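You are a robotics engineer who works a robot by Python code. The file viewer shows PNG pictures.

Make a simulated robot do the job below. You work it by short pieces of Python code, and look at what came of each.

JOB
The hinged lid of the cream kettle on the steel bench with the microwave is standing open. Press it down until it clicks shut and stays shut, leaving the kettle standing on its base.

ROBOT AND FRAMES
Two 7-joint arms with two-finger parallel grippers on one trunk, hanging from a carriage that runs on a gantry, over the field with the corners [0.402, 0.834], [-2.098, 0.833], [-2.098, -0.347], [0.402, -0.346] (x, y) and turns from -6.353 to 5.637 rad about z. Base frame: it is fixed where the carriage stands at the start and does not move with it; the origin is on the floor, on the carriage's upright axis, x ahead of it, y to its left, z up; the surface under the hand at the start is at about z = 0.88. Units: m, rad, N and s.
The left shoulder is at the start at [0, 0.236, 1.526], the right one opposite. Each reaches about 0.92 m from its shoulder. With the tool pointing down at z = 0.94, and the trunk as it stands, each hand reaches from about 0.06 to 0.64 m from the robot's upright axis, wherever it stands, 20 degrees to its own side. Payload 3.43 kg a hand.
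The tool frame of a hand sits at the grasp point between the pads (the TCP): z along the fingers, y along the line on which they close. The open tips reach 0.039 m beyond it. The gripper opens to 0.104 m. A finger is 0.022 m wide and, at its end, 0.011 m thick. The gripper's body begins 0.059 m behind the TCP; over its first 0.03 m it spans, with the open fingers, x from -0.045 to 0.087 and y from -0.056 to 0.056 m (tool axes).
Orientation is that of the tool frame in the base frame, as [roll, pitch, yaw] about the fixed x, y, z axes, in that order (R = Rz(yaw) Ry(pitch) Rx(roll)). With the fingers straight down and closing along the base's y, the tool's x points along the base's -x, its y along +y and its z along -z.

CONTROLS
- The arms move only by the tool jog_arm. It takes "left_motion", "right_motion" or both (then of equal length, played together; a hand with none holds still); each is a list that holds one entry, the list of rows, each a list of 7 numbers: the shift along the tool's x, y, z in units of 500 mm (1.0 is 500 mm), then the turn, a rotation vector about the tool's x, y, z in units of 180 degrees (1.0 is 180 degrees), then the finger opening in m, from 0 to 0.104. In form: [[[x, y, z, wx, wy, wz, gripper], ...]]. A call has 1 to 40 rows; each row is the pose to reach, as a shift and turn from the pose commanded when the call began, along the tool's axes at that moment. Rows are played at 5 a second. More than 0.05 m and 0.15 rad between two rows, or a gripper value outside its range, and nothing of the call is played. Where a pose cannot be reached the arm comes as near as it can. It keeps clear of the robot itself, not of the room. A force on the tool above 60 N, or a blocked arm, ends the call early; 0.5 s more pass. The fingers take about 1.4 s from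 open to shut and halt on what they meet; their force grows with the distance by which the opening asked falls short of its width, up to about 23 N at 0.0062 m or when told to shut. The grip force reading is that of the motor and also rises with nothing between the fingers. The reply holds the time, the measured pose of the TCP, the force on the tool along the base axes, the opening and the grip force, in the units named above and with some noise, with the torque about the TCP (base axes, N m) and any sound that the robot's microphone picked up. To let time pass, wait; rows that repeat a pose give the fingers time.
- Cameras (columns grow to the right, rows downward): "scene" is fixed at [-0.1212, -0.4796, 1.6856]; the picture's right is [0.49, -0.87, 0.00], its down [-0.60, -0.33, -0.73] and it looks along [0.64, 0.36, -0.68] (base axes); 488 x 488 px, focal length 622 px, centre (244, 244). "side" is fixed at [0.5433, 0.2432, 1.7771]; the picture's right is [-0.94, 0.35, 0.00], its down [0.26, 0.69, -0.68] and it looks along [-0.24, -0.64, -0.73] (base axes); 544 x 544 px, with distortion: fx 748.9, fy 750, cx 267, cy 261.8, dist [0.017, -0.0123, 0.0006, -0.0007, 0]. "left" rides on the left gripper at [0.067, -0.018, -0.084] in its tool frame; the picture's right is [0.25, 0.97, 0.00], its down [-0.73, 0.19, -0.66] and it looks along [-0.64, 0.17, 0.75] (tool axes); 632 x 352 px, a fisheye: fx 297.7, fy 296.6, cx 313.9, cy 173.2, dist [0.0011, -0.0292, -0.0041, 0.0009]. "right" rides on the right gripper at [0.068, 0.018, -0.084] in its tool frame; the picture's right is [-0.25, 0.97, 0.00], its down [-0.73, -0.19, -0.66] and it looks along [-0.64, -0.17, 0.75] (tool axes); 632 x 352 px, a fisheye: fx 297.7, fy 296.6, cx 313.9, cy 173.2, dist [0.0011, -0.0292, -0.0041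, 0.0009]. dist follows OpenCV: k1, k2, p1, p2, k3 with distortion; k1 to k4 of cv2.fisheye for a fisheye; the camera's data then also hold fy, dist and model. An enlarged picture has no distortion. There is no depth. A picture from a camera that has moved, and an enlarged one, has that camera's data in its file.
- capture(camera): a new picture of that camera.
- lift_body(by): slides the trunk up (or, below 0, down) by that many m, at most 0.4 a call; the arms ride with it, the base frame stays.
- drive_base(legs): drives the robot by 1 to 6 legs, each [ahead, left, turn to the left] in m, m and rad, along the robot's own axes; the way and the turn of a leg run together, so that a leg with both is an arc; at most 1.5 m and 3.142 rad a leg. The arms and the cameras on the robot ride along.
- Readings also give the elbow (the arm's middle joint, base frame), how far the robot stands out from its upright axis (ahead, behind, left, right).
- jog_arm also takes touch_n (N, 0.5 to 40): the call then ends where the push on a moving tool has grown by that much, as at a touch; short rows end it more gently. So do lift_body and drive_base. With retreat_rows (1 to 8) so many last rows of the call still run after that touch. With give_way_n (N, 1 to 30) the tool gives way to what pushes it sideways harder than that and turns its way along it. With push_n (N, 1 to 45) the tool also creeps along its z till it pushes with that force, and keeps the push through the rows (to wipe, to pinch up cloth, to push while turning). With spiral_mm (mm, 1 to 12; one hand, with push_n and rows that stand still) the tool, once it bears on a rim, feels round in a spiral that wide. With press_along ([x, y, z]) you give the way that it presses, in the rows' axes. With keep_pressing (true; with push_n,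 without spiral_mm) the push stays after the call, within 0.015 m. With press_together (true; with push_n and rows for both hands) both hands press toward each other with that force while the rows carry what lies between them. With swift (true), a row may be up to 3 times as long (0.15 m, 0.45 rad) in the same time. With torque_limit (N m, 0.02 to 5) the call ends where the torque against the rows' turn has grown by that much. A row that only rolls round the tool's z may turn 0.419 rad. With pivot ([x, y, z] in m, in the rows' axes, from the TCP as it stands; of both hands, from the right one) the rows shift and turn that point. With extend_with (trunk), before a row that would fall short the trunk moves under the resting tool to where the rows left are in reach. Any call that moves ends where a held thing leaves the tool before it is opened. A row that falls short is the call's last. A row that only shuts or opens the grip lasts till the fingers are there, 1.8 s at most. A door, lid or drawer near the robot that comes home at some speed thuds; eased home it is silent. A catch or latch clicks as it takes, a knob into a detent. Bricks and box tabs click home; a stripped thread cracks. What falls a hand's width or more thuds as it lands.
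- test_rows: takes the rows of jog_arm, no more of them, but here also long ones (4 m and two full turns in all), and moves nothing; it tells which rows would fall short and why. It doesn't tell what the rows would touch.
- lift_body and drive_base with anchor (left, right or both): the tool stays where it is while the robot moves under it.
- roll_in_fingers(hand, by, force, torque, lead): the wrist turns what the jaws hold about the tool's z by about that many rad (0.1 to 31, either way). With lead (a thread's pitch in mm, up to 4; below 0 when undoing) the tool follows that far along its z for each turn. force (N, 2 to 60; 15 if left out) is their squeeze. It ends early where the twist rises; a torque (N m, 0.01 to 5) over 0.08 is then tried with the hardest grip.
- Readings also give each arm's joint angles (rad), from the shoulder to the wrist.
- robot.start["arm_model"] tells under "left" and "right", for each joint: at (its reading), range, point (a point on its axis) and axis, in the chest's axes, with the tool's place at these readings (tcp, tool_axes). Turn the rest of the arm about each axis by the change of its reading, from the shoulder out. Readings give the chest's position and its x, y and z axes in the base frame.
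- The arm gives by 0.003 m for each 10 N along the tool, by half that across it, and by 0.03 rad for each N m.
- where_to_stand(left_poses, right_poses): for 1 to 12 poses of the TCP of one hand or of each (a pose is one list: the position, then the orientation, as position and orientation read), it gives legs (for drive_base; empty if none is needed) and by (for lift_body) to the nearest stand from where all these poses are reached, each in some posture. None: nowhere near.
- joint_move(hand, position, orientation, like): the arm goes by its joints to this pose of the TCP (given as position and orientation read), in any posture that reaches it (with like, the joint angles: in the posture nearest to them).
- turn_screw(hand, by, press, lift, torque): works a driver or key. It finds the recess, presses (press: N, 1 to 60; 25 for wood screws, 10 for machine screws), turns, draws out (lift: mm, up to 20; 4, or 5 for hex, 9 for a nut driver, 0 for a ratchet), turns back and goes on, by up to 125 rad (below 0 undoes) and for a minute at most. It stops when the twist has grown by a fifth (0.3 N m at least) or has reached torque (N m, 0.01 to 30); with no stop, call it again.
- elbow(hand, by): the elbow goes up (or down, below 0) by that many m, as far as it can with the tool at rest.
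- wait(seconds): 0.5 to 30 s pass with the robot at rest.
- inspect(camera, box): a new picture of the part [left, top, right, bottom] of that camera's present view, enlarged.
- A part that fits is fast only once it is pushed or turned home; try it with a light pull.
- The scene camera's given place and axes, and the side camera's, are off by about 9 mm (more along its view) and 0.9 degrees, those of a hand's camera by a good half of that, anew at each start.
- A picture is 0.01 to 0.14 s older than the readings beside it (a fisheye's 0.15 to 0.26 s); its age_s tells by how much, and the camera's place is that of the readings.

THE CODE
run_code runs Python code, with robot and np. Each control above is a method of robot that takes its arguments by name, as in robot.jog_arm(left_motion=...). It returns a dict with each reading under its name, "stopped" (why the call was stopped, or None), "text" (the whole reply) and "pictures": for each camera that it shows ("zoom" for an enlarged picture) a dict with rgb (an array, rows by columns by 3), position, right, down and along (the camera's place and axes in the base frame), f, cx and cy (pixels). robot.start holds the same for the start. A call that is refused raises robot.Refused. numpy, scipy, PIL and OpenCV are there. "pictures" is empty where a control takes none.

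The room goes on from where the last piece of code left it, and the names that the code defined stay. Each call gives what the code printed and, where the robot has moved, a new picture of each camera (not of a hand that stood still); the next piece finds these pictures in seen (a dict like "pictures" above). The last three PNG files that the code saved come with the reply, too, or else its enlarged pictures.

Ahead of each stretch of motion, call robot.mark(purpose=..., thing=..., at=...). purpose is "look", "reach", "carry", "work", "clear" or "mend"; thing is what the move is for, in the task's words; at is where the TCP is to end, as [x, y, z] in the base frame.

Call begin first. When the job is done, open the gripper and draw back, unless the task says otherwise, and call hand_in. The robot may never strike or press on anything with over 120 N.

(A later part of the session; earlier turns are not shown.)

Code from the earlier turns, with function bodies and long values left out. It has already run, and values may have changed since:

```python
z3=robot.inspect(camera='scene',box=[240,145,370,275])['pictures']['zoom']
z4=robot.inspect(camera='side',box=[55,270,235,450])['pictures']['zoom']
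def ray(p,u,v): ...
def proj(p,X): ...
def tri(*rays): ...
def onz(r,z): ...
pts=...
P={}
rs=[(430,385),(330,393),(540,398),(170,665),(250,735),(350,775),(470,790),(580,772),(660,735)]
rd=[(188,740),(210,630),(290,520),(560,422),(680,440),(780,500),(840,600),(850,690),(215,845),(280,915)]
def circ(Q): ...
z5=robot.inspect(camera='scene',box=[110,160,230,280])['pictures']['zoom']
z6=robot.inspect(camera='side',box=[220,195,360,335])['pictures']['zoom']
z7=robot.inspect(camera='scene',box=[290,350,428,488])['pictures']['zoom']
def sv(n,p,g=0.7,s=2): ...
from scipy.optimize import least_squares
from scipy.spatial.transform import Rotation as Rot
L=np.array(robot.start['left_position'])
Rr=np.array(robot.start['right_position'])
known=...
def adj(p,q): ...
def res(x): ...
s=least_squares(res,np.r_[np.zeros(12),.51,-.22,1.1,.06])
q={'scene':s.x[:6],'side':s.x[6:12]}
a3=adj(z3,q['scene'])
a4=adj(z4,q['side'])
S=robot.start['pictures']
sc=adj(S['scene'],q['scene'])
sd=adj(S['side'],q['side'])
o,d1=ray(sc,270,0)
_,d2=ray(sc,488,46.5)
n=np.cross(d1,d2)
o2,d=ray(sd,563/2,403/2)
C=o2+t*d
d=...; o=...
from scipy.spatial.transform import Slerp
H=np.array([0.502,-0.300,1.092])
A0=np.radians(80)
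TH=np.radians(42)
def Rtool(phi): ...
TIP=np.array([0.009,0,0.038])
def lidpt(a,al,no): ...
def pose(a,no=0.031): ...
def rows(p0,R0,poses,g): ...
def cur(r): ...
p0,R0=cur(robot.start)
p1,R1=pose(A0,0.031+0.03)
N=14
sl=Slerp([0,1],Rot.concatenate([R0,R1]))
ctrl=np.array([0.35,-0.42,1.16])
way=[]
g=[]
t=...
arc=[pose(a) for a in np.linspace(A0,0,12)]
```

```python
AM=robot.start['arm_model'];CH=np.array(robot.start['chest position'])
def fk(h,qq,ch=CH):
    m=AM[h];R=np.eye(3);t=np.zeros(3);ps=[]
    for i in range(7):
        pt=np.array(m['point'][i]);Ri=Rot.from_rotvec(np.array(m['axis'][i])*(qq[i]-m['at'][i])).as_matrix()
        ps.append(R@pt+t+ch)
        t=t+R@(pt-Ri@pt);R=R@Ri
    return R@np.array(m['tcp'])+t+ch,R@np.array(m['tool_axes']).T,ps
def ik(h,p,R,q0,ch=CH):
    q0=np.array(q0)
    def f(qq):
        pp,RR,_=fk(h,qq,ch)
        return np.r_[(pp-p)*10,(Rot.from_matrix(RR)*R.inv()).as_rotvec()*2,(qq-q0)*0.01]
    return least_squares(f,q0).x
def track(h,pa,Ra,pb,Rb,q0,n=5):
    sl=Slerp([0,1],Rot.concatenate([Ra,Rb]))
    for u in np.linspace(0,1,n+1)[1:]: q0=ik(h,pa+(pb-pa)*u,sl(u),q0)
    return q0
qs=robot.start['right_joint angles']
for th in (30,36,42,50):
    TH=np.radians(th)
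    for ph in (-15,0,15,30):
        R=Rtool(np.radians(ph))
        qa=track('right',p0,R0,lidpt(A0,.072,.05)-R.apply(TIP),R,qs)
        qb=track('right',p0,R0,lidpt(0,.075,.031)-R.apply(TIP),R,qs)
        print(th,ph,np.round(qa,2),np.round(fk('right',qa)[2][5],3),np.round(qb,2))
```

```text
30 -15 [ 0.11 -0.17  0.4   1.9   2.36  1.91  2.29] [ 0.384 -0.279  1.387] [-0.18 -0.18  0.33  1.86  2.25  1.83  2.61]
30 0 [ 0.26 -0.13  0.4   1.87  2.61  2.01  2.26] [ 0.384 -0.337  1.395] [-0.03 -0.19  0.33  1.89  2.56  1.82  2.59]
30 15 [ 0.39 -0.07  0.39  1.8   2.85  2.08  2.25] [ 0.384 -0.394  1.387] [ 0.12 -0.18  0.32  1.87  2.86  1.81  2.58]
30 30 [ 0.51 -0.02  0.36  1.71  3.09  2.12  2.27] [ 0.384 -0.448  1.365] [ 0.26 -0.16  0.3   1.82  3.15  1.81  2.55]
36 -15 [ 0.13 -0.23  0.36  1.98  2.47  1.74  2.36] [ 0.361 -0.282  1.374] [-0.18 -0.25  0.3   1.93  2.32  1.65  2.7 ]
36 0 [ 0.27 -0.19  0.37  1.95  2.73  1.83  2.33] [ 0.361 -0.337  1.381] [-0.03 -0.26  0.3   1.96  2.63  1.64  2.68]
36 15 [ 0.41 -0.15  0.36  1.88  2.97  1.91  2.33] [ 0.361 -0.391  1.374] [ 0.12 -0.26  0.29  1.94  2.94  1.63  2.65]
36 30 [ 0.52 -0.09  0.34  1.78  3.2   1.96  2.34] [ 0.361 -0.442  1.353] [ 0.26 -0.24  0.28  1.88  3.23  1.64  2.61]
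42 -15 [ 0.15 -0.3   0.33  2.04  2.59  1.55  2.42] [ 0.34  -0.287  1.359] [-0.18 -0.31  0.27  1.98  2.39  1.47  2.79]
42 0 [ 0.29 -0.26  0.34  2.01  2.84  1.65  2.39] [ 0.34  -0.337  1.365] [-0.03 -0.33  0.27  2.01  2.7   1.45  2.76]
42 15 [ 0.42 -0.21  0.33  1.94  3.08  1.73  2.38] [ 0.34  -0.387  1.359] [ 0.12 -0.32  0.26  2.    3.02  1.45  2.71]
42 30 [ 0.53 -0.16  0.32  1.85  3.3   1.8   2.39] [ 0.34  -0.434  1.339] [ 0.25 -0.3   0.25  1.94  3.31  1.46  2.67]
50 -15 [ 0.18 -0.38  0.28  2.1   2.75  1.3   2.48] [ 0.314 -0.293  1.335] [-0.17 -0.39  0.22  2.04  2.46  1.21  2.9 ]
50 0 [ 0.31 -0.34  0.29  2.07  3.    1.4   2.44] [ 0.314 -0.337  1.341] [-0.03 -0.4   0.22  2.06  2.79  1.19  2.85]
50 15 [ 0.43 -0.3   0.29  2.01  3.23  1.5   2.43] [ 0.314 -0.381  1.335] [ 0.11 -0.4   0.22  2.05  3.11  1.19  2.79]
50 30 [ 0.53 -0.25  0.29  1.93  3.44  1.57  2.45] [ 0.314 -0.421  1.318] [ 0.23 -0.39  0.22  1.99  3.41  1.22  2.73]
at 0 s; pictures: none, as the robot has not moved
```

```python
def Rt(th,ps):
    th=np.radians(th)
    return Rot.from_rotvec([0,0,np.radians(ps)])*Rot.from_matrix([[-np.cos(th),0,np.sin(th)],[0,1,0],[-np.sin(th),0,-np.cos(th)]])
for th in (42,46,50):
    for ps in (-18,-12,-6):
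        R=Rt(th,ps)
        qa=track('right',p0,R0,lidpt(A0,.072,.07)-R.apply(TIP),R,qs)
        qb=track('right',p0,R0,lidpt(0,.075,.031)-R.apply(TIP),R,qs)
        w=fk('right',qa)[2][5]
        print(th,ps,np.round(qa,2),np.round(w,3),round(np.hypot(w[0]-.402,w[2]-1.45),3),np.round(qb,2))
R1=Rt(46,-14)
p1=lidpt(A0,.075,.031+.028)-R1.apply([.004,.011,.032])
N=12;sl=Slerp([0,1],Rot.concatenate([R0,R1]))
ctrl=np.array([0.35,-0.40,1.15])
way=[];g=[]
for i in range(1,N+1):
    t=i/N;u=0.4*t+0.6*(3*t*t-2*t**3)
    way.append(((1-u)**2*p0+2*u*(1-u)*ctrl+u*u*p1,sl(u)));g.append(max(0,0.104*(1-i/9)))
qq=qs
for p,R in way:
    qq=ik('right',p,R,qq);print(p,'tip',p+R.apply(TIP),'wrist',p+R.apply([0,0,-.214]),np.round(qq,2))
print(robot.test_rows(right_motion=rows(p0,R0,way+[(lidpt(a,.075,.031)-R1.apply(TIP),R1) for a in np.linspace(A0,0,8)],g+[0]*8))['text'])
print(proj(sc,[[.476,-.021,1.215],[.526,-.021,1.215],[.476,-.021,1.265],[.284,-.418,1.215],[.334,-.418,1.215],[.284,-.468,1.215]])*2)
```

```text
42 -18 [ 0.2  -0.25  0.33  2.02  2.57  1.63  2.75] [ 0.348 -0.306  1.369] 0.098 [-0.17 -0.28  0.26  1.97  2.36  1.55  3.15]
42 -12 [ 0.25 -0.26  0.33  2.02  2.68  1.63  2.62] [ 0.343 -0.323  1.369] 0.1 [-0.13 -0.3   0.27  2.    2.47  1.5   3.04]
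42 -6 [ 0.3  -0.25  0.34  2.01  2.78  1.64  2.48] [ 0.341 -0.339  1.369] 0.102 [-0.08 -0.32  0.27  2.01  2.59  1.46  2.9 ]
46 -18 [ 0.2  -0.3   0.31  2.05  2.61  1.51  2.81] [ 0.335 -0.302  1.357] 0.115 [-0.19 -0.32  0.24  2.    2.35  1.44  3.23]
46 -12 [ 0.25 -0.3   0.31  2.05  2.74  1.5   2.67] [ 0.33  -0.32   1.357] 0.117 [-0.14 -0.34  0.24  2.02  2.48  1.38  3.11]
46 -6 [ 0.3  -0.3   0.32  2.04  2.85  1.52  2.52] [ 0.328 -0.338  1.357] 0.119 [-0.09 -0.36  0.24  2.04  2.61  1.34  2.97]
50 -18 [ 0.19 -0.34  0.28  2.08  2.65  1.37  2.87] [ 0.324 -0.298  1.344] 0.132 [-0.21 -0.35  0.22  2.02  2.33  1.33  3.32]
50 -12 [ 0.25 -0.34  0.29  2.09  2.79  1.37  2.71] [ 0.318 -0.317  1.344] 0.135 [-0.15 -0.38  0.22  2.04  2.48  1.26  3.19]
50 -6 [ 0.31 -0.34  0.29  2.07  2.92  1.39  2.55] [ 0.315 -0.337  1.344] 0.137 [-0.1  -0.4   0.22  2.06  2.63  1.21  3.03]
[ 0.2901 -0.4167  1.0133] tip [ 0.2825 -0.4168  0.975 ] wrist [ 0.2824 -0.4156  1.2272] [ 0.57 -0.4   0.29  1.82  2.46  2.06  1.89]
[ 0.2995 -0.4139  1.0321] tip [ 0.2939 -0.4142  0.9935] wrist [ 0.2805 -0.4112  1.2453] [ 0.56 -0.42  0.3   1.87  2.48  2.06  1.92]
[ 0.312  -0.4101  1.0544] tip [ 0.3089 -0.4106  1.0155] wrist [ 0.2791 -0.4052  1.2658] [ 0.55 -0.43  0.31  1.92  2.52  2.04  1.96]
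[ 0.3274 -0.4052  1.0784] tip [ 0.3274 -0.406   1.0394] wrist [ 0.2788 -0.3975  1.2867] [ 0.53 -0.44  0.32  1.97  2.56  2.01  2.03]
[ 0.3456 -0.3992  1.1025] tip [ 0.3487 -0.4005  1.0636] wrist [ 0.2801 -0.388   1.3059] [ 0.5  -0.44  0.33  2.02  2.6   1.97  2.11]
[ 0.3659 -0.3923  1.1253] tip [ 0.3723 -0.3941  1.0868] wrist [ 0.2835 -0.3772  1.3222] [ 0.46 -0.43  0.33  2.06  2.64  1.91  2.2 ]
[ 0.3877 -0.3847  1.1458] tip [ 0.3974 -0.387   1.108 ] wrist [ 0.2892 -0.3653  1.3348] [ 0.42 -0.42  0.33  2.08  2.67  1.83  2.3 ]
[ 0.4101 -0.3767  1.1634] tip [ 0.4227 -0.3797  1.1266] wrist [ 0.2968 -0.3529  1.3434] [ 0.38 -0.4   0.32  2.09  2.69  1.75  2.41]
[ 0.4318 -0.3687  1.1777] tip [ 0.4472 -0.3724  1.1419] wrist [ 0.3058 -0.3407  1.3483] [ 0.33 -0.37  0.32  2.09  2.71  1.67  2.51]
[ 0.4517 -0.3614  1.1886] tip [ 0.4692 -0.3656  1.154 ] wrist [ 0.3152 -0.3295  1.3503] [ 0.29 -0.35  0.31  2.08  2.71  1.59  2.6 ]
[ 0.4681 -0.3552  1.1964] tip [ 0.4874 -0.36    1.1628] wrist [ 0.3238 -0.3202  1.3505] [ 0.26 -0.32  0.3   2.07  2.71  1.52  2.67]
[ 0.4797 -0.3509  1.2012] tip [ 0.5002 -0.356   1.1683] wrist [ 0.3303 -0.3136  1.3499] [ 0.23 -0.31  0.29  2.06  2.7   1.48  2.73]
right hand would fall short: row 18, 19, 20 (row 18: joint 7 at its end (1 is at the shoulder); short by 0.008 m and 0.0 rad; another posture of the arm reaches the last pose; with extend_with the robot looks for a place from which the rows are in reach)
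[[309.8278 237.176 ]
 [348.4944 204.1006]
 [302.0975 173.5358]
 [755.8436 627.2961]
 [788.1624 562.0058]
 [854.7518 664.872 ]]
at 0 s; pictures: scene, side
```

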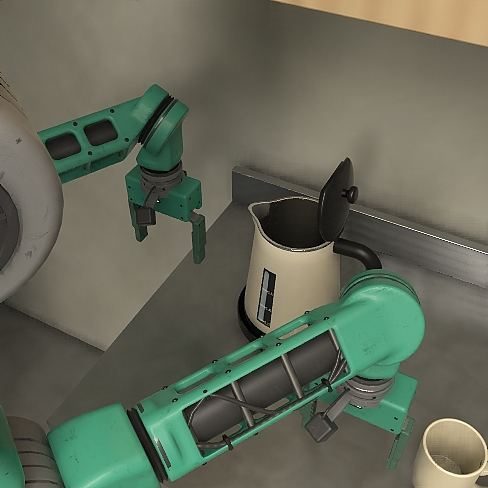

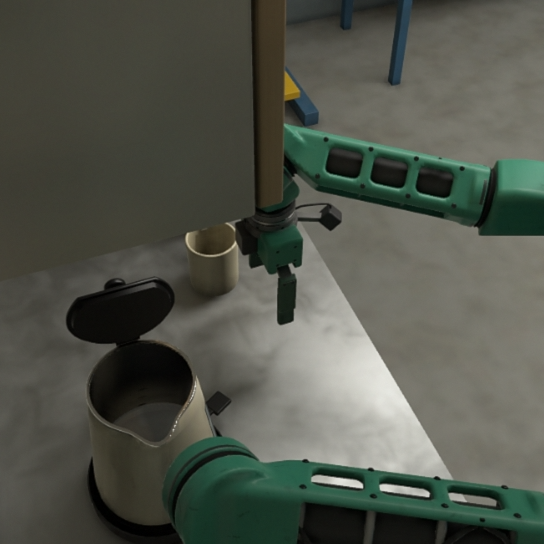

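```python
R1=Rt(44,-10)
p1=lidpt(A0,.075,.031+.028)-R1.apply([.004,.011,.032])
N=12;sl=Slerp([0,1],Rot.concatenate([R0,R1]))
way=[];g=[]
for i in range(1,N+1):
    t=i/N;u=0.4*t+0.6*(3*t*t-2*t**3)
    way.append(((1-u)**2*p0+2*u*(1-u)*ctrl+u*u*p1,sl(u)));g.append(max(0,0.104*(1-i/7)))
tx=robot.test_rows(right_motion=rows(p0,R0,way+[(lidpt(a,.075,.025)-Rt(44,-10*a/A0).apply(TIP),Rt(44,-10*a/A0)) for a in np.linspace(A0,0,8)],g+[0]*8))['text']
print(tx)
if 'fall short' not in tx:
    robot.mark(purpose='reach',thing='lid of the cream kettle',at=[float(v) for v in p1])
    r=robot.jog_arm(right_motion=rows(p0,R0,way,g));print(r['text'],p1)
```

```text
every row is in reach
time_s: 3.0
left_position: [0.4744, -0.0214, 1.0007]
left_orientation: [3.141, 0.0, 3.141]
left_force: [0.2, -0.4, 0.2]
left_moment: [-0.01, 0.0, -0.01]
left_width: 0.1039
left_finger_force: 0.0
left_joint angles: [-0.496, 0.433, -0.045, 1.204, 2.51, 1.941, 3.005]
left_elbow: [0.1436, 0.158, 1.2439]
right_position: [0.4799, -0.3511, 1.2012]
right_orientation: [3.139, 0.773, 2.965]
right_force: [-1.4, 0.1, -0.5]
right_moment: [0.0, 0.0, 0.04]
right_width: 0.0002
right_finger_force: 20.8
right_joint angles: [0.262, -0.29, 0.309, 2.039, 2.754, 1.536, 2.613]
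right_elbow: [-0.0054, -0.2327, 1.2114]
right joints allow a turn about the tool's z of: [0.349, -5.585]
trunk travel left (down, up): [-0.54, 0.1]
robot x, y, heading: [0.0016, -0.0016, -0.0]
stands out: [0.525, 0.121, 0.332, 0.402]
chest position: [0.0003, 0.0003, 1.5272]
chest axes: [[1.0, 0.0, 0.0], [0.0, 1.0, 0.0], [0.0, 0.0, 1.0]] [ 0.481  -0.3526  1.2019]
at 3 s; pictures: scene, right, side
```

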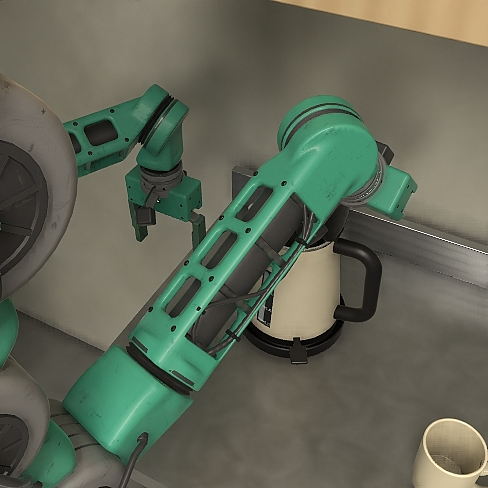

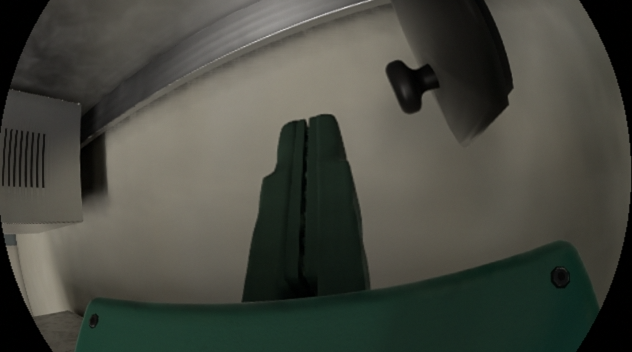

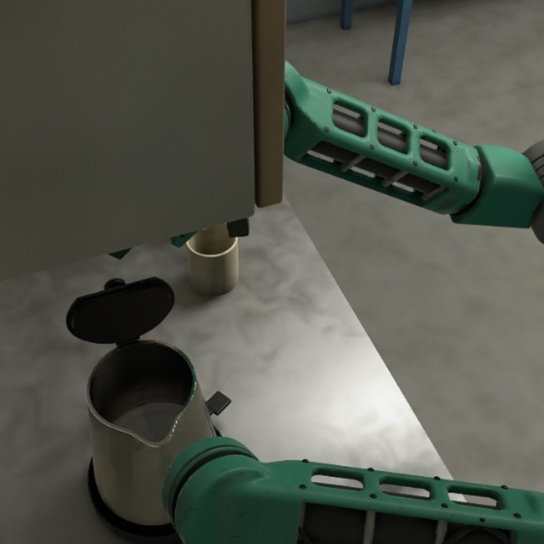

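```python
hc=seen['right']
y1=robot.inspect(camera='side',box=[70,225,170,325])['pictures']['zoom']
y2=robot.inspect(camera='right',box=[260,0,520,200])['pictures']['zoom']
sv('y1',y1,.55);sv('y2',y2,.55)
pc,Rc=cur(r)
for nm,X in [('knob',P['knob']),('knobtop',lidpt(A0,.075,.031)),('cn',P['cornernear']),('cf',P['cornerfar'])]+[(str(v),pc+Rc.apply(v)) for v in([.011,.011,.039],[.011,-.011,.039],[-.011,.011,.039],[.011,0,.039])]:
    print(nm,X,proj(adj(y1,q['side']),X)*2,proj(y2,X)*2)
print({a:(b if a!='rgb' else b.shape) for a,b in y2.items()})
```

```text
knob [ 0.5019 -0.3134  1.1697] [[490.3632 656.8505]] [[525.6479 677.7374]]
knobtop [ 0.502  -0.3175  1.1712] [[478.4537 617.3921]] [[492.7278 701.399 ]]
cn [ 0.4612 -0.2848  1.1957] [[938.4188 573.876 ]] [[1001.6517  705.6266]]
cf [ 0.5424 -0.2862  1.1955] [[ 81.8442 790.6448]] [[779.287  888.1867]]
[0.011, 0.011, 0.039] [ 0.5009 -0.3436  1.1656] [[442.1276 471.8984]] [[272.0835 719.2448]]
[0.011, -0.011, 0.039] [ 0.4971 -0.3652  1.1656] [[434.2491 318.3256]] [[105.1467 760.1165]]
[-0.011, 0.011, 0.039] [ 0.5164 -0.3463  1.181 ] [[258.9709 387.1326]] [[306.8348 864.4131]]
[0.011, 0, 0.039] [ 0.499  -0.3544  1.1656] [[438.1531 394.4241]] [[187.4309 739.9706]]
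{'position': array([ 0.3788, -0.3143,  1.2137]), 'right': array([0.3493, 0.9201, 0.1773]), 'down': array([ 0.0316, -0.2006,  0.9792]), 'along': array([ 0.9365, -0.3365, -0.0991]), 'f': 515.4, 'cx': 107.3, 'cy': 508.9, 'age_s': 0.226, 'rgb': (632, 632, 3)}
at 3 s; pictures: y1.png, y2.png
```

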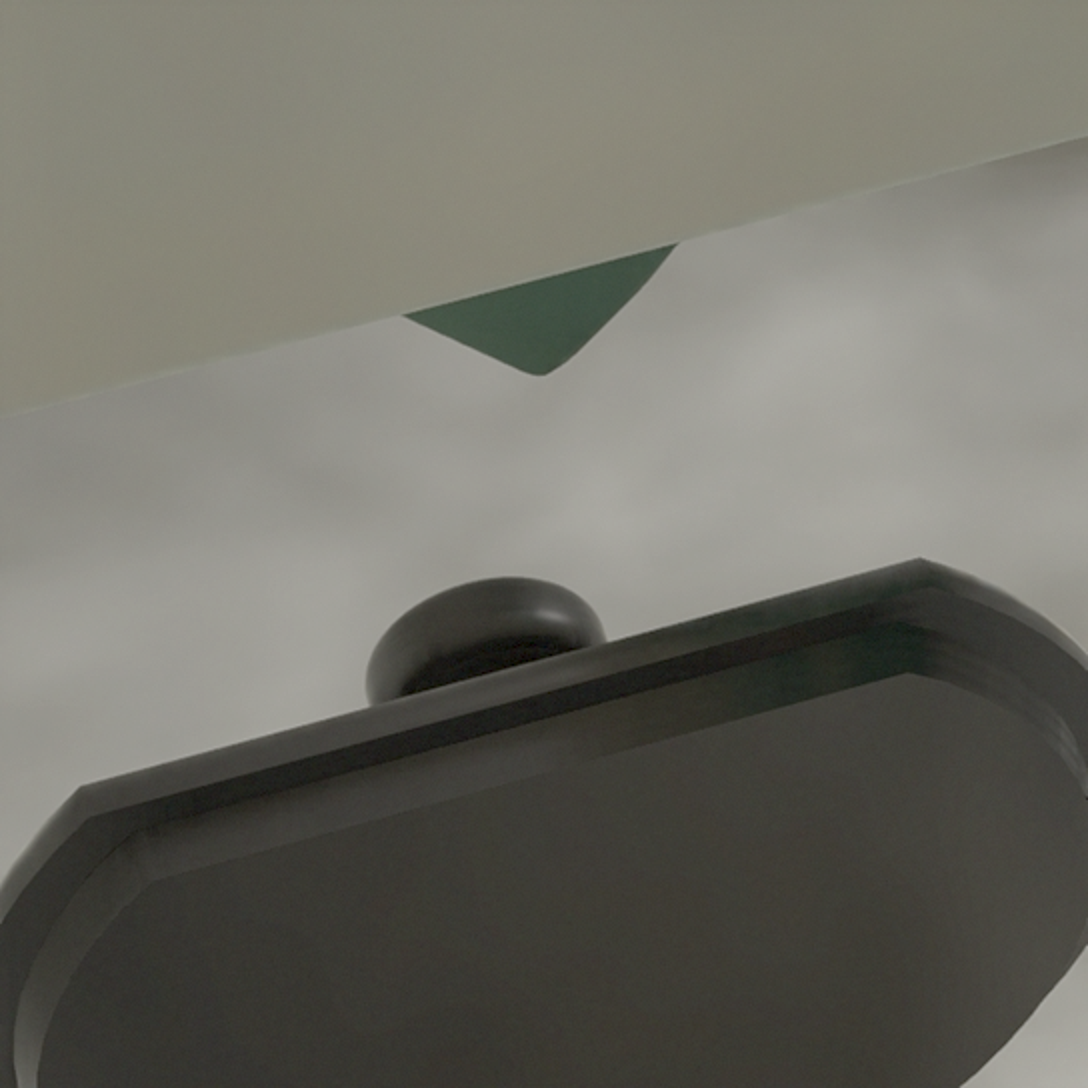

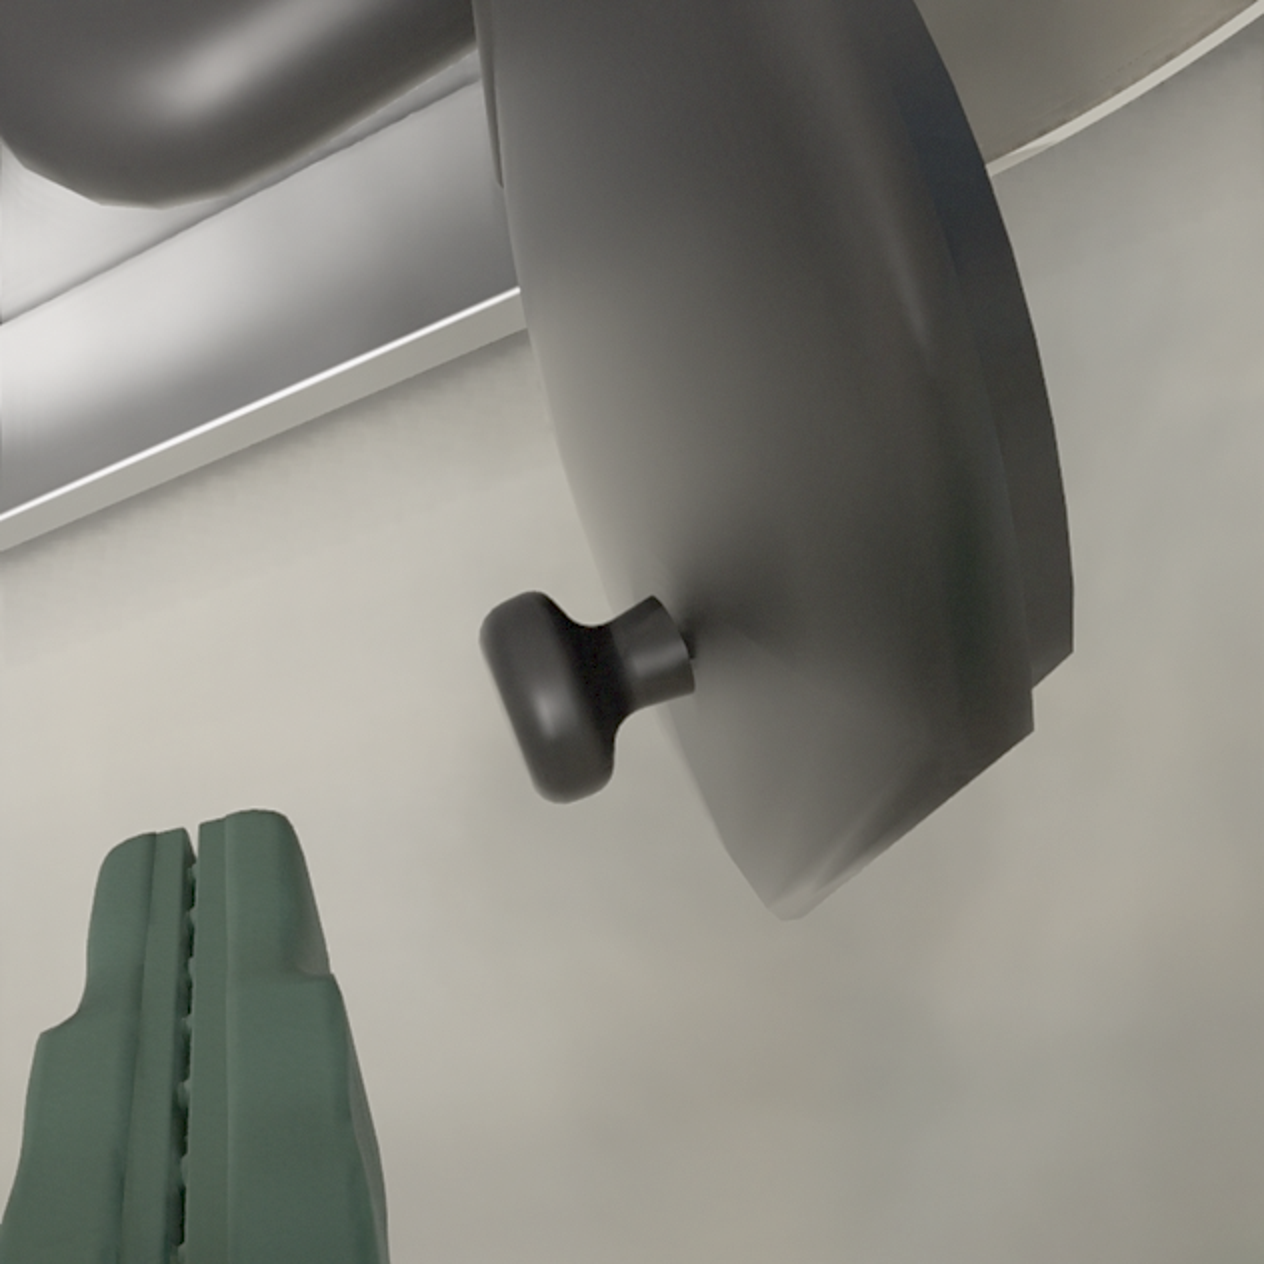

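```python
b1=adj(y1,q['side'])
X,e=tri(ray(b1,540/2,375/2),ray(y2,283/2,812/2));print('tip corner',X,e,Rc.inv().apply(X-pc))
o,d=ray(y2,193/2,824/2);ot=Rc.inv().apply(o-pc);dt=Rc.inv().apply(d)
for xx in(.009,.010,.011):print(ot+dt*(xx-ot[0])/dt[0])
print('knob',tri(ray(b1,487/2,655/2),ray(y2,549/2,695/2)),tri(ray(a3,424,187.5),ray(b1,487/2,655/2),ray(y2,549/2,695/2)))
print('cn',tri(ray(b1,920/2,560/2),ray(y2,1015/2,740/2)))
print('cf',tri(ray(b1,82/2,788/2),ray(y2,788/2,919/2)))
def onx(r_,x):
    o,d=r_;return o+d*(x-o[0])/d[0]
for uv in[(482,650),(532,778),(507,714),(530,591),(565,803),(675,645)]:print(uv,onx(ray(y2,uv[0]/2,uv[1]/2),.502))
print('rim',[ (onz(ray(y2,u/2,v/2),1.0905)) for u,v in[(990,168),(1130,98),(1250,10)]])
```

```text
tip corner [ 0.4897 -0.3408  1.18  ] [0.0012, 0.0012] [0.0092 0.0118 0.0207]
[0.009  0.0005 0.0213]
[0.01   0.0008 0.0195]
[0.011  0.0011 0.0177]
knob (array([ 0.5023, -0.3113,  1.1723]), [0.0, 0.0]) (array([ 0.5019, -0.3124,  1.1711]), [0.0017, 0.0003, 0.0016])
cn (array([ 0.4625, -0.2844,  1.1982]), [0.0003, 0.0003])
cf (array([ 0.5426, -0.285 ,  1.1991]), [0.0014, 0.0014])
(482, 650) [ 0.502  -0.3175  1.1649]
(532, 778) [ 0.502  -0.3151  1.1813]
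(507, 714) [ 0.502  -0.3163  1.1732]
(530, 591) [ 0.502  -0.3109  1.1599]
(565, 803) [ 0.502  -0.3122  1.1852]
(675, 645) [ 0.502  -0.2975  1.1711]
rim [array([ 0.5658, -0.2313,  1.0905]), array([ 0.5629, -0.2146,  1.0905]), array([ 0.555 , -0.2044,  1.0905])]
at 3 s; pictures: none, as the robot has not moved
```

```python
H=np.array([0.502,-0.299,1.094]);A0=np.radians(81)
V=np.array([[sx*.0075,sy*.0085,.017] for sx in(1,-1) for sy in(1,-1)])
def cpose(a,extra=0):
    ad=np.degrees(a);R=Rt(44,-10*max(a,0)/A0)
    Pt=np.array([np.interp(ad,[0,55,81],[.0096,.009,.005]),np.interp(ad,[0,8,45,81],[0,.001,.009,.011]),np.interp(ad,[0,55,81],[.0192,.0185,.015])])
    n=np.array([0,-np.sin(a),np.cos(a)])
    lead=(R.apply(V-Pt)@(-n)).max()+.003
    return lidpt(a,.0753,.0295+lead+extra)-R.apply(Pt),R
pa,Ra=cpose(A0)
path=[(p1+(pa-p1)*u,R1) for u in np.linspace(0,1,8)[1:]]+[cpose(a) for a in np.linspace(A0,np.radians(0),26)[1:]]
for p,R in path[::3]:print(p)
rw=rows(p1,R1,path,0.0)
tx=robot.test_rows(right_motion=rw)['text'];print(tx)
if 'fall short' not in tx:
    robot.mark(purpose='work',thing='lid of the cream kettle',at=[float(v) for v in path[-1][0]])
    r=robot.jog_arm(right_motion=rw,touch_n=4.5);print(r['text'],path[-1][0])
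```

```text
[ 0.4828 -0.3489  1.1998]
[ 0.4881 -0.338   1.1936]
[ 0.4934 -0.3271  1.1874]
[ 0.4938 -0.3136  1.1915]
[ 0.4943 -0.2993  1.1932]
[ 0.4946 -0.285   1.1916]
[ 0.4949 -0.2716  1.1872]
[ 0.4952 -0.2582  1.1809]
[ 0.4954 -0.2456  1.1724]
[ 0.4955 -0.2345  1.1615]
[ 0.4956 -0.2259  1.1486]
every row is in reach
time_s: 10.0
left_position: [0.4743, -0.0213, 1.0007]
left_orientation: [3.141, 0.0, 3.141]
left_force: [0.4, -0.3, -0.6]
left_moment: [-0.01, 0.03, 0.02]
left_width: 0.1039
left_finger_force: 0.2
left_joint angles: [-0.496, 0.433, -0.045, 1.204, 2.51, 1.941, 3.005]
left_elbow: [0.1436, 0.158, 1.2439]
right_position: [0.4954, -0.2224, 1.1453]
right_orientation: [-3.139, 0.765, -3.139]
right_force: [0.4, -0.2, 0.3]
right_moment: [0.0, -0.01, -0.02]
right_width: 0.0002
right_finger_force: 21.1
right_joint angles: [-0.04, -0.298, 0.241, 1.972, 2.724, 1.356, 2.801]
right_elbow: [-0.0207, -0.2358, 1.2067]
right joints allow a turn about the tool's z of: [0.175, -5.76]
trunk travel left (down, up): [-0.54, 0.1]
robot x, y, heading: [0.0016, -0.0016, -0.0]
stands out: [0.525, 0.115, 0.332, 0.31]
chest position: [0.0003, 0.0003, 1.5272]
chest axes: [[1.0, 0.0, 0.0], [0.0, 1.0, 0.0], [0.0, 0.0, 1.0]]
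heard: click [ 0.4956 -0.2237  1.1439]
at 10 s; pictures: scene, right, side
```

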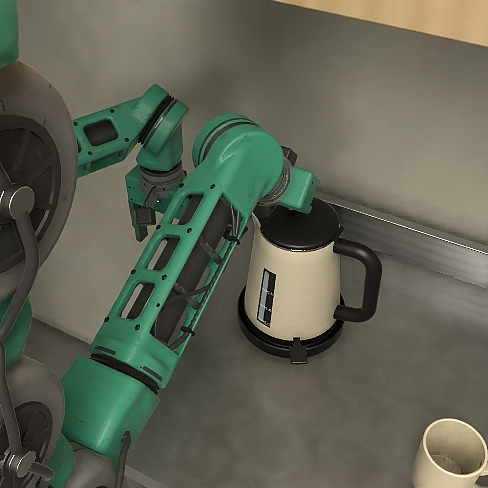

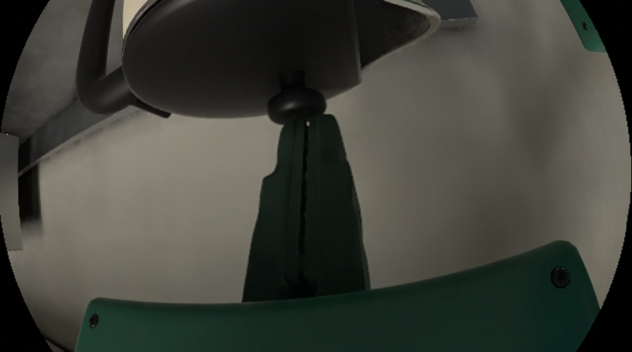

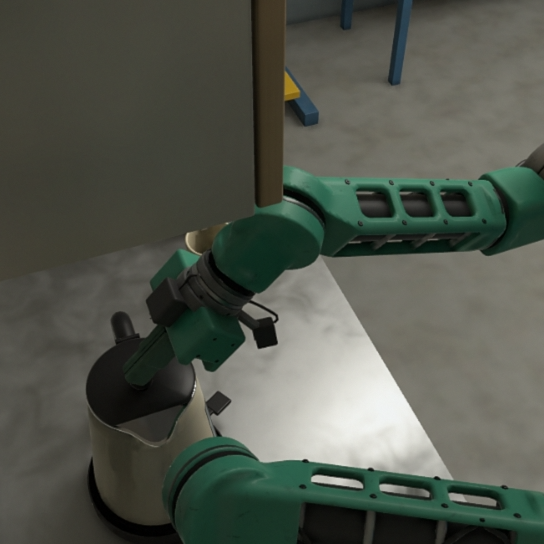

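```python
print(r['stopped'])
w1=robot.inspect(camera='scene',box=[240,170,360,290])['pictures']['zoom']
w2=robot.inspect(camera='side',box=[70,320,210,460])['pictures']['zoom']
w3=robot.inspect(camera='right',box=[200,0,450,170])['pictures']['zoom']
sv('w1',w1,.55);sv('w2',w2,.55);sv('w3',w3,.5)
```

```text
None
at 10 s; pictures: w1.png, w2.png, w3.png
```

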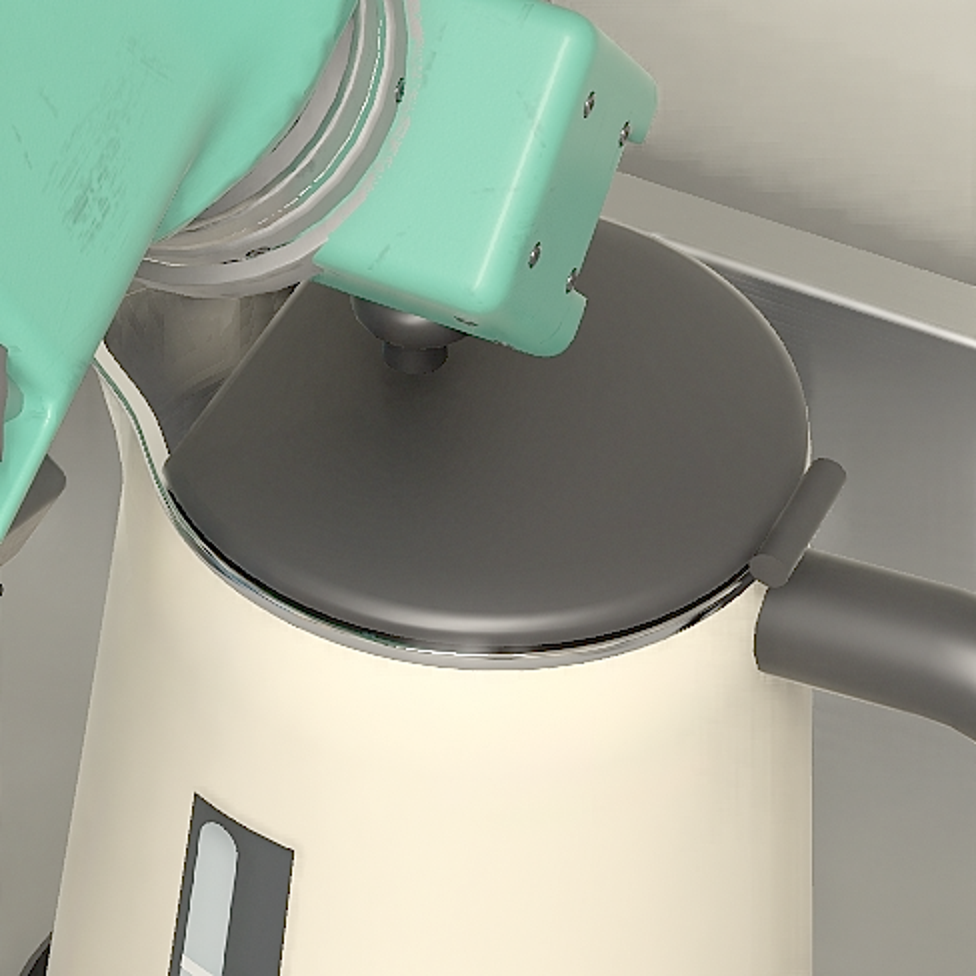

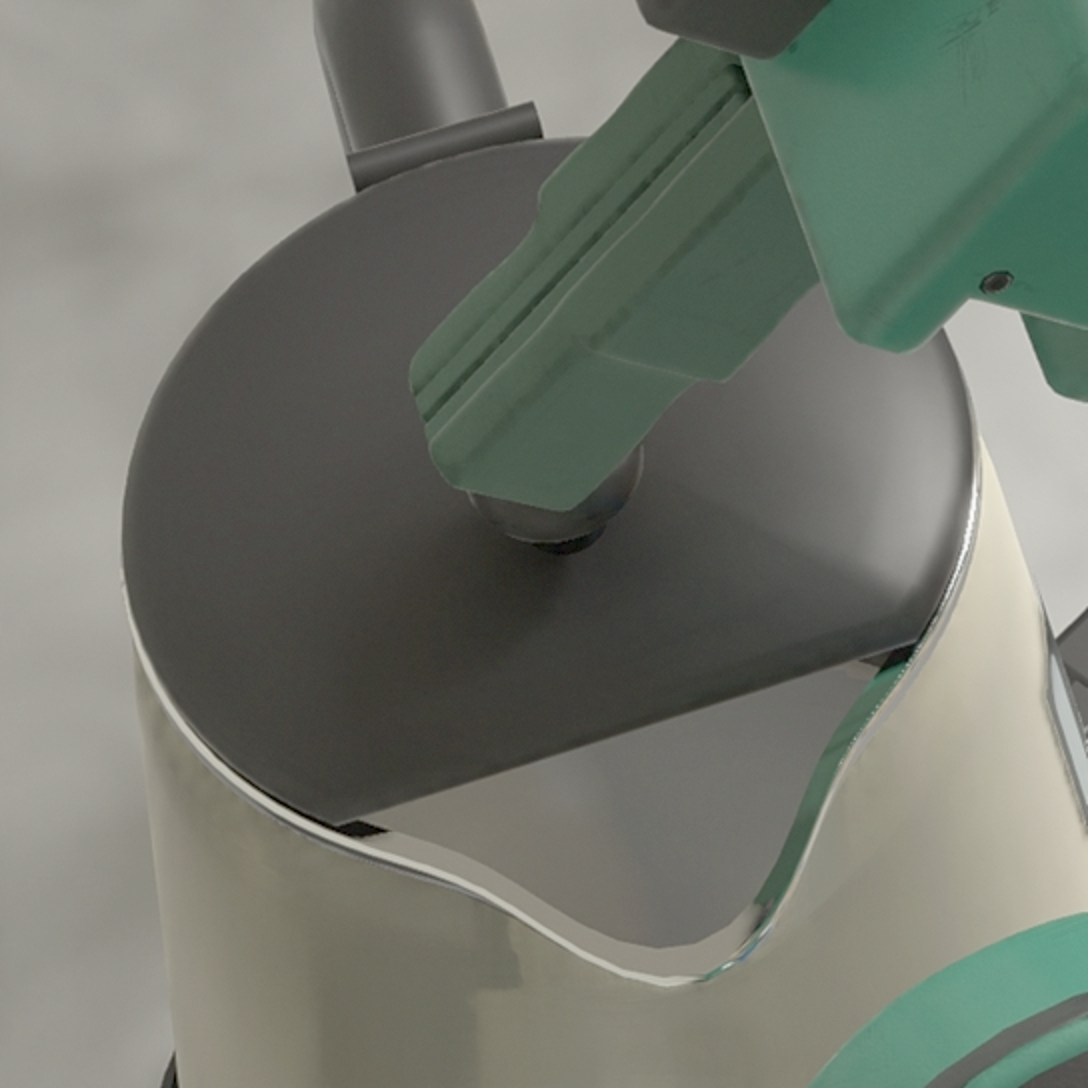

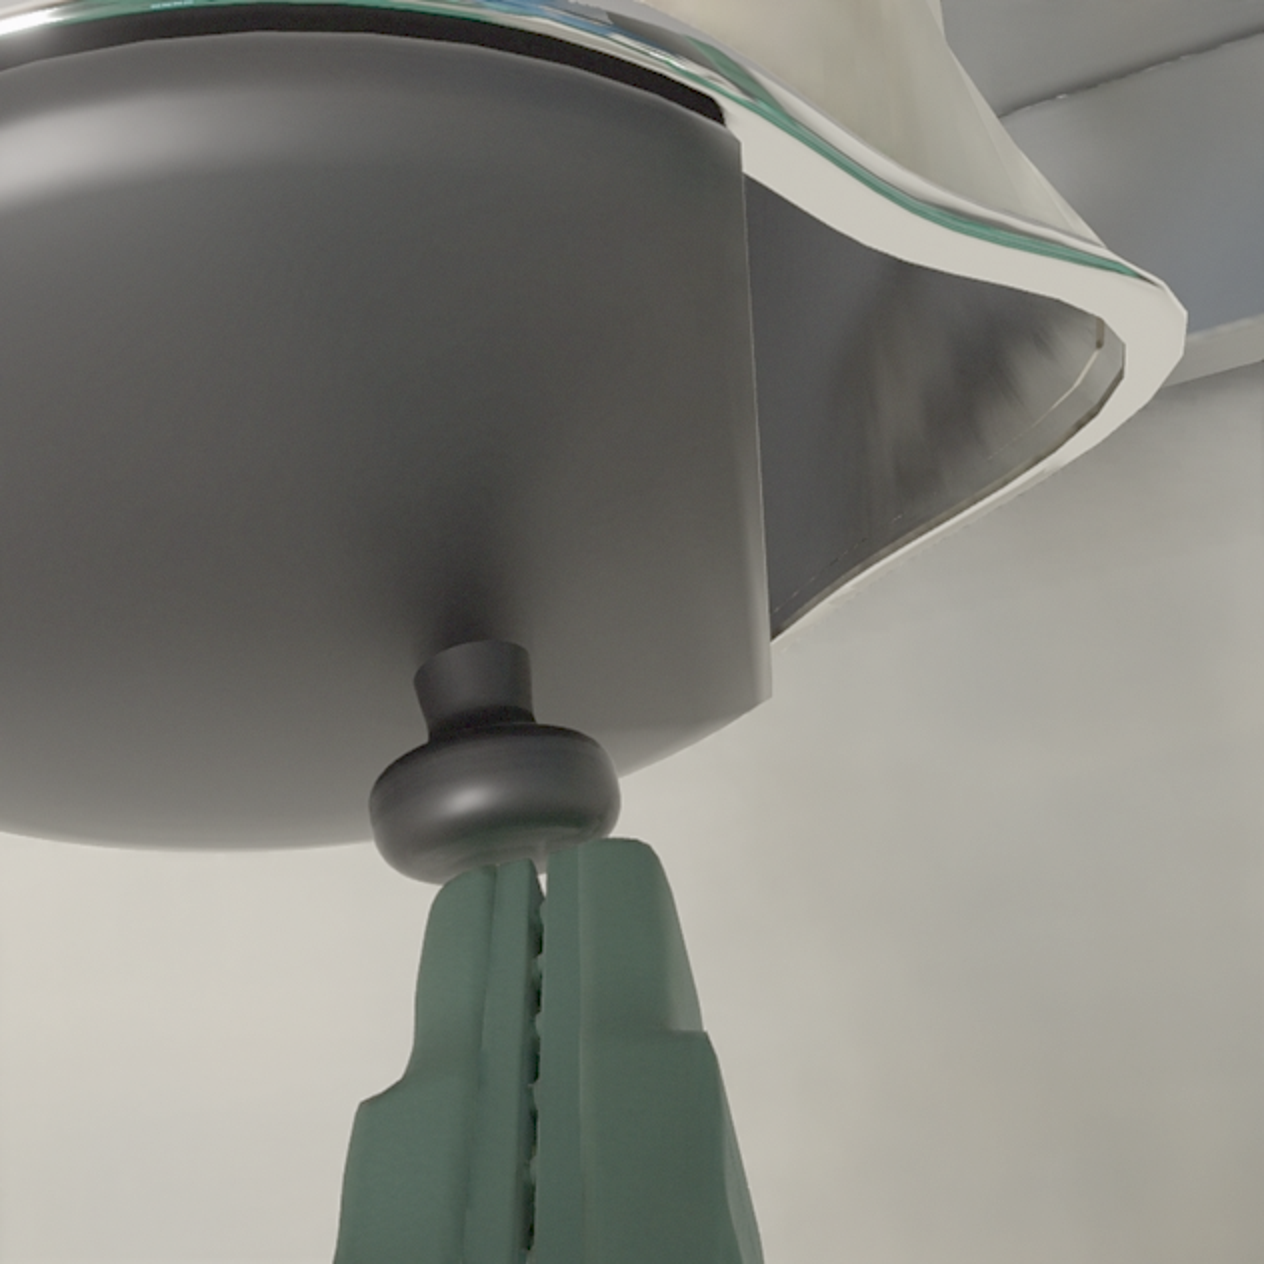

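```python
p2,R2=path[-1]
p3=np.array([0.37,-0.235,1.20]);R3=Rt(34,0);c=p2+np.array([-.035,0,.055])
sl=Slerp([0,1],Rot.concatenate([R2,R3]));back=[];g=[]
for i in range(1,10):
    t=i/9;u=0.5*t+0.5*(3*t*t-2*t**3)
    back.append(((1-u)**2*p2+2*u*(1-u)*c+u*u*p3,sl(u)));g.append(min(.104,max(0,.104*(i-1)/7)))
rw=rows(p2,R2,back,g)
tx=robot.test_rows(right_motion=rw)['text'];print(tx)
if 'fall short' not in tx:
    robot.mark(purpose='clear',thing='lid of the cream kettle',at=[float(v) for v in p3])
    r=robot.jog_arm(right_motion=rw);print(r['text'])
    w1=robot.inspect(camera='scene',box=[220,170,420,370])['pictures']['zoom']
    w2=robot.inspect(camera='side',box=[70,320,210,460])['pictures']['zoom']
    sv('w1',w1,.55);sv('w2',w2,.55)
```

```text
every row is in reach
time_s: 12.1
left_position: [0.4743, -0.0213, 1.0006]
left_orientation: [3.141, 0.0, 3.141]
left_force: [-0.1, -1.0, 0.4]
left_moment: [0.02, 0.03, 0.02]
left_width: 0.1039
left_finger_force: 0.1
left_joint angles: [-0.496, 0.433, -0.045, 1.204, 2.51, 1.943, 3.005]
left_elbow: [0.1436, 0.158, 1.2439]
right_position: [0.3704, -0.2341, 1.2002]
right_orientation: [-3.137, 0.594, -3.14]
right_force: [-0.2, -0.2, -0.1]
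right_moment: [-0.02, 0.01, 0.02]
right_width: 0.1037
right_finger_force: 0.0
right_joint angles: [-0.014, -0.613, 0.354, 2.334, 2.574, 1.787, 2.597]
right_elbow: [-0.1017, -0.2347, 1.2267]
right joints allow a turn about the tool's z of: [0.349, -5.585]
trunk travel left (down, up): [-0.54, 0.1]
robot x, y, heading: [0.0016, -0.0016, -0.0]
stands out: [0.525, 0.167, 0.332, 0.308]
chest position: [0.0003, 0.0003, 1.5271]
chest axes: [[1.0, 0.0, 0.0], [0.0, 1.0, 0.0], [0.0, 0.0, 1.0]]
at 12 s; pictures: scene, right, side, w1.png, w2.png
```

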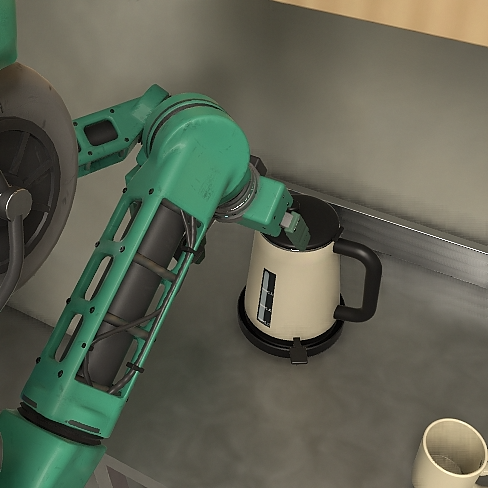

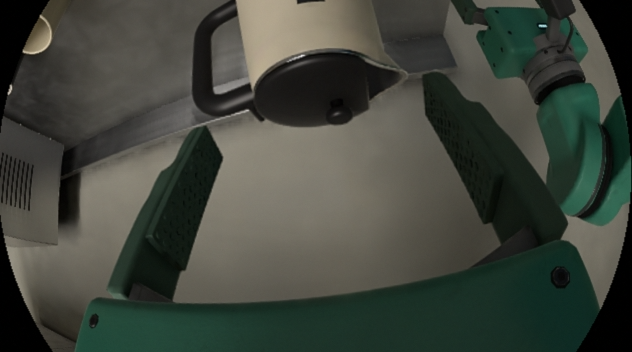

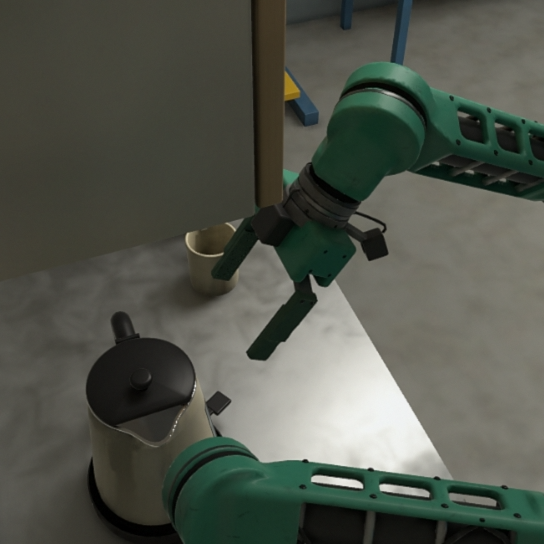

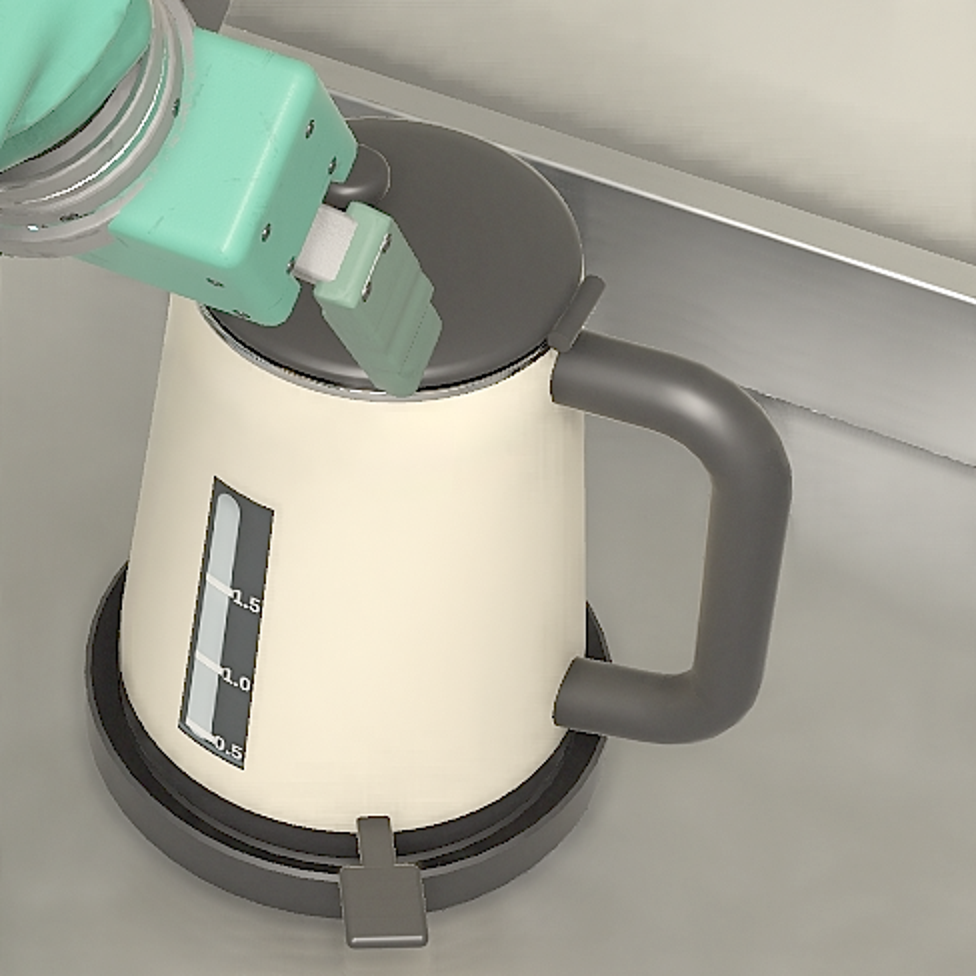

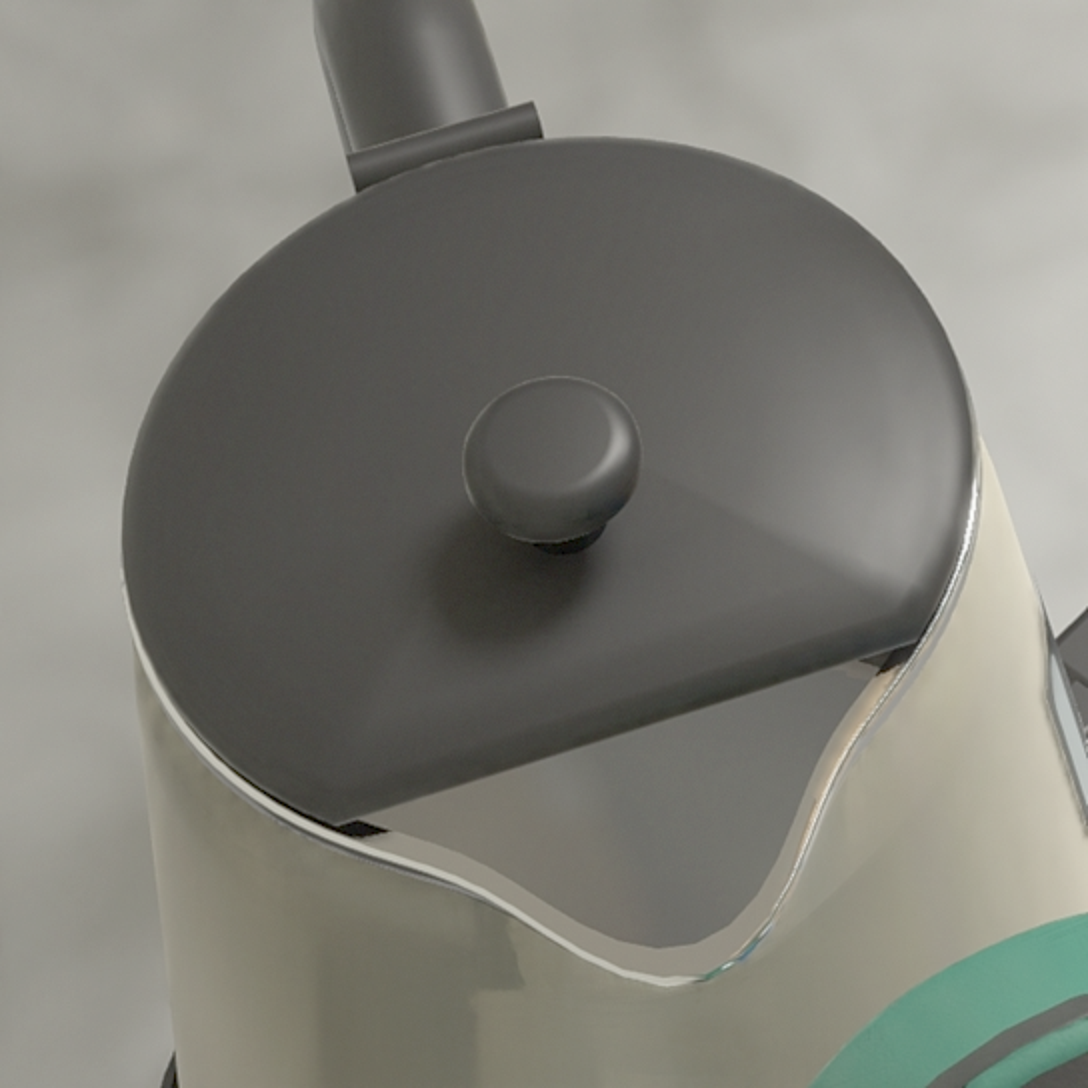

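```python
w3=robot.inspect(camera='right',box=[240,20,420,140])['pictures']['zoom'];sv('w3',w3,.5)
```

```text
at 12 s; pictures: w3.png
```

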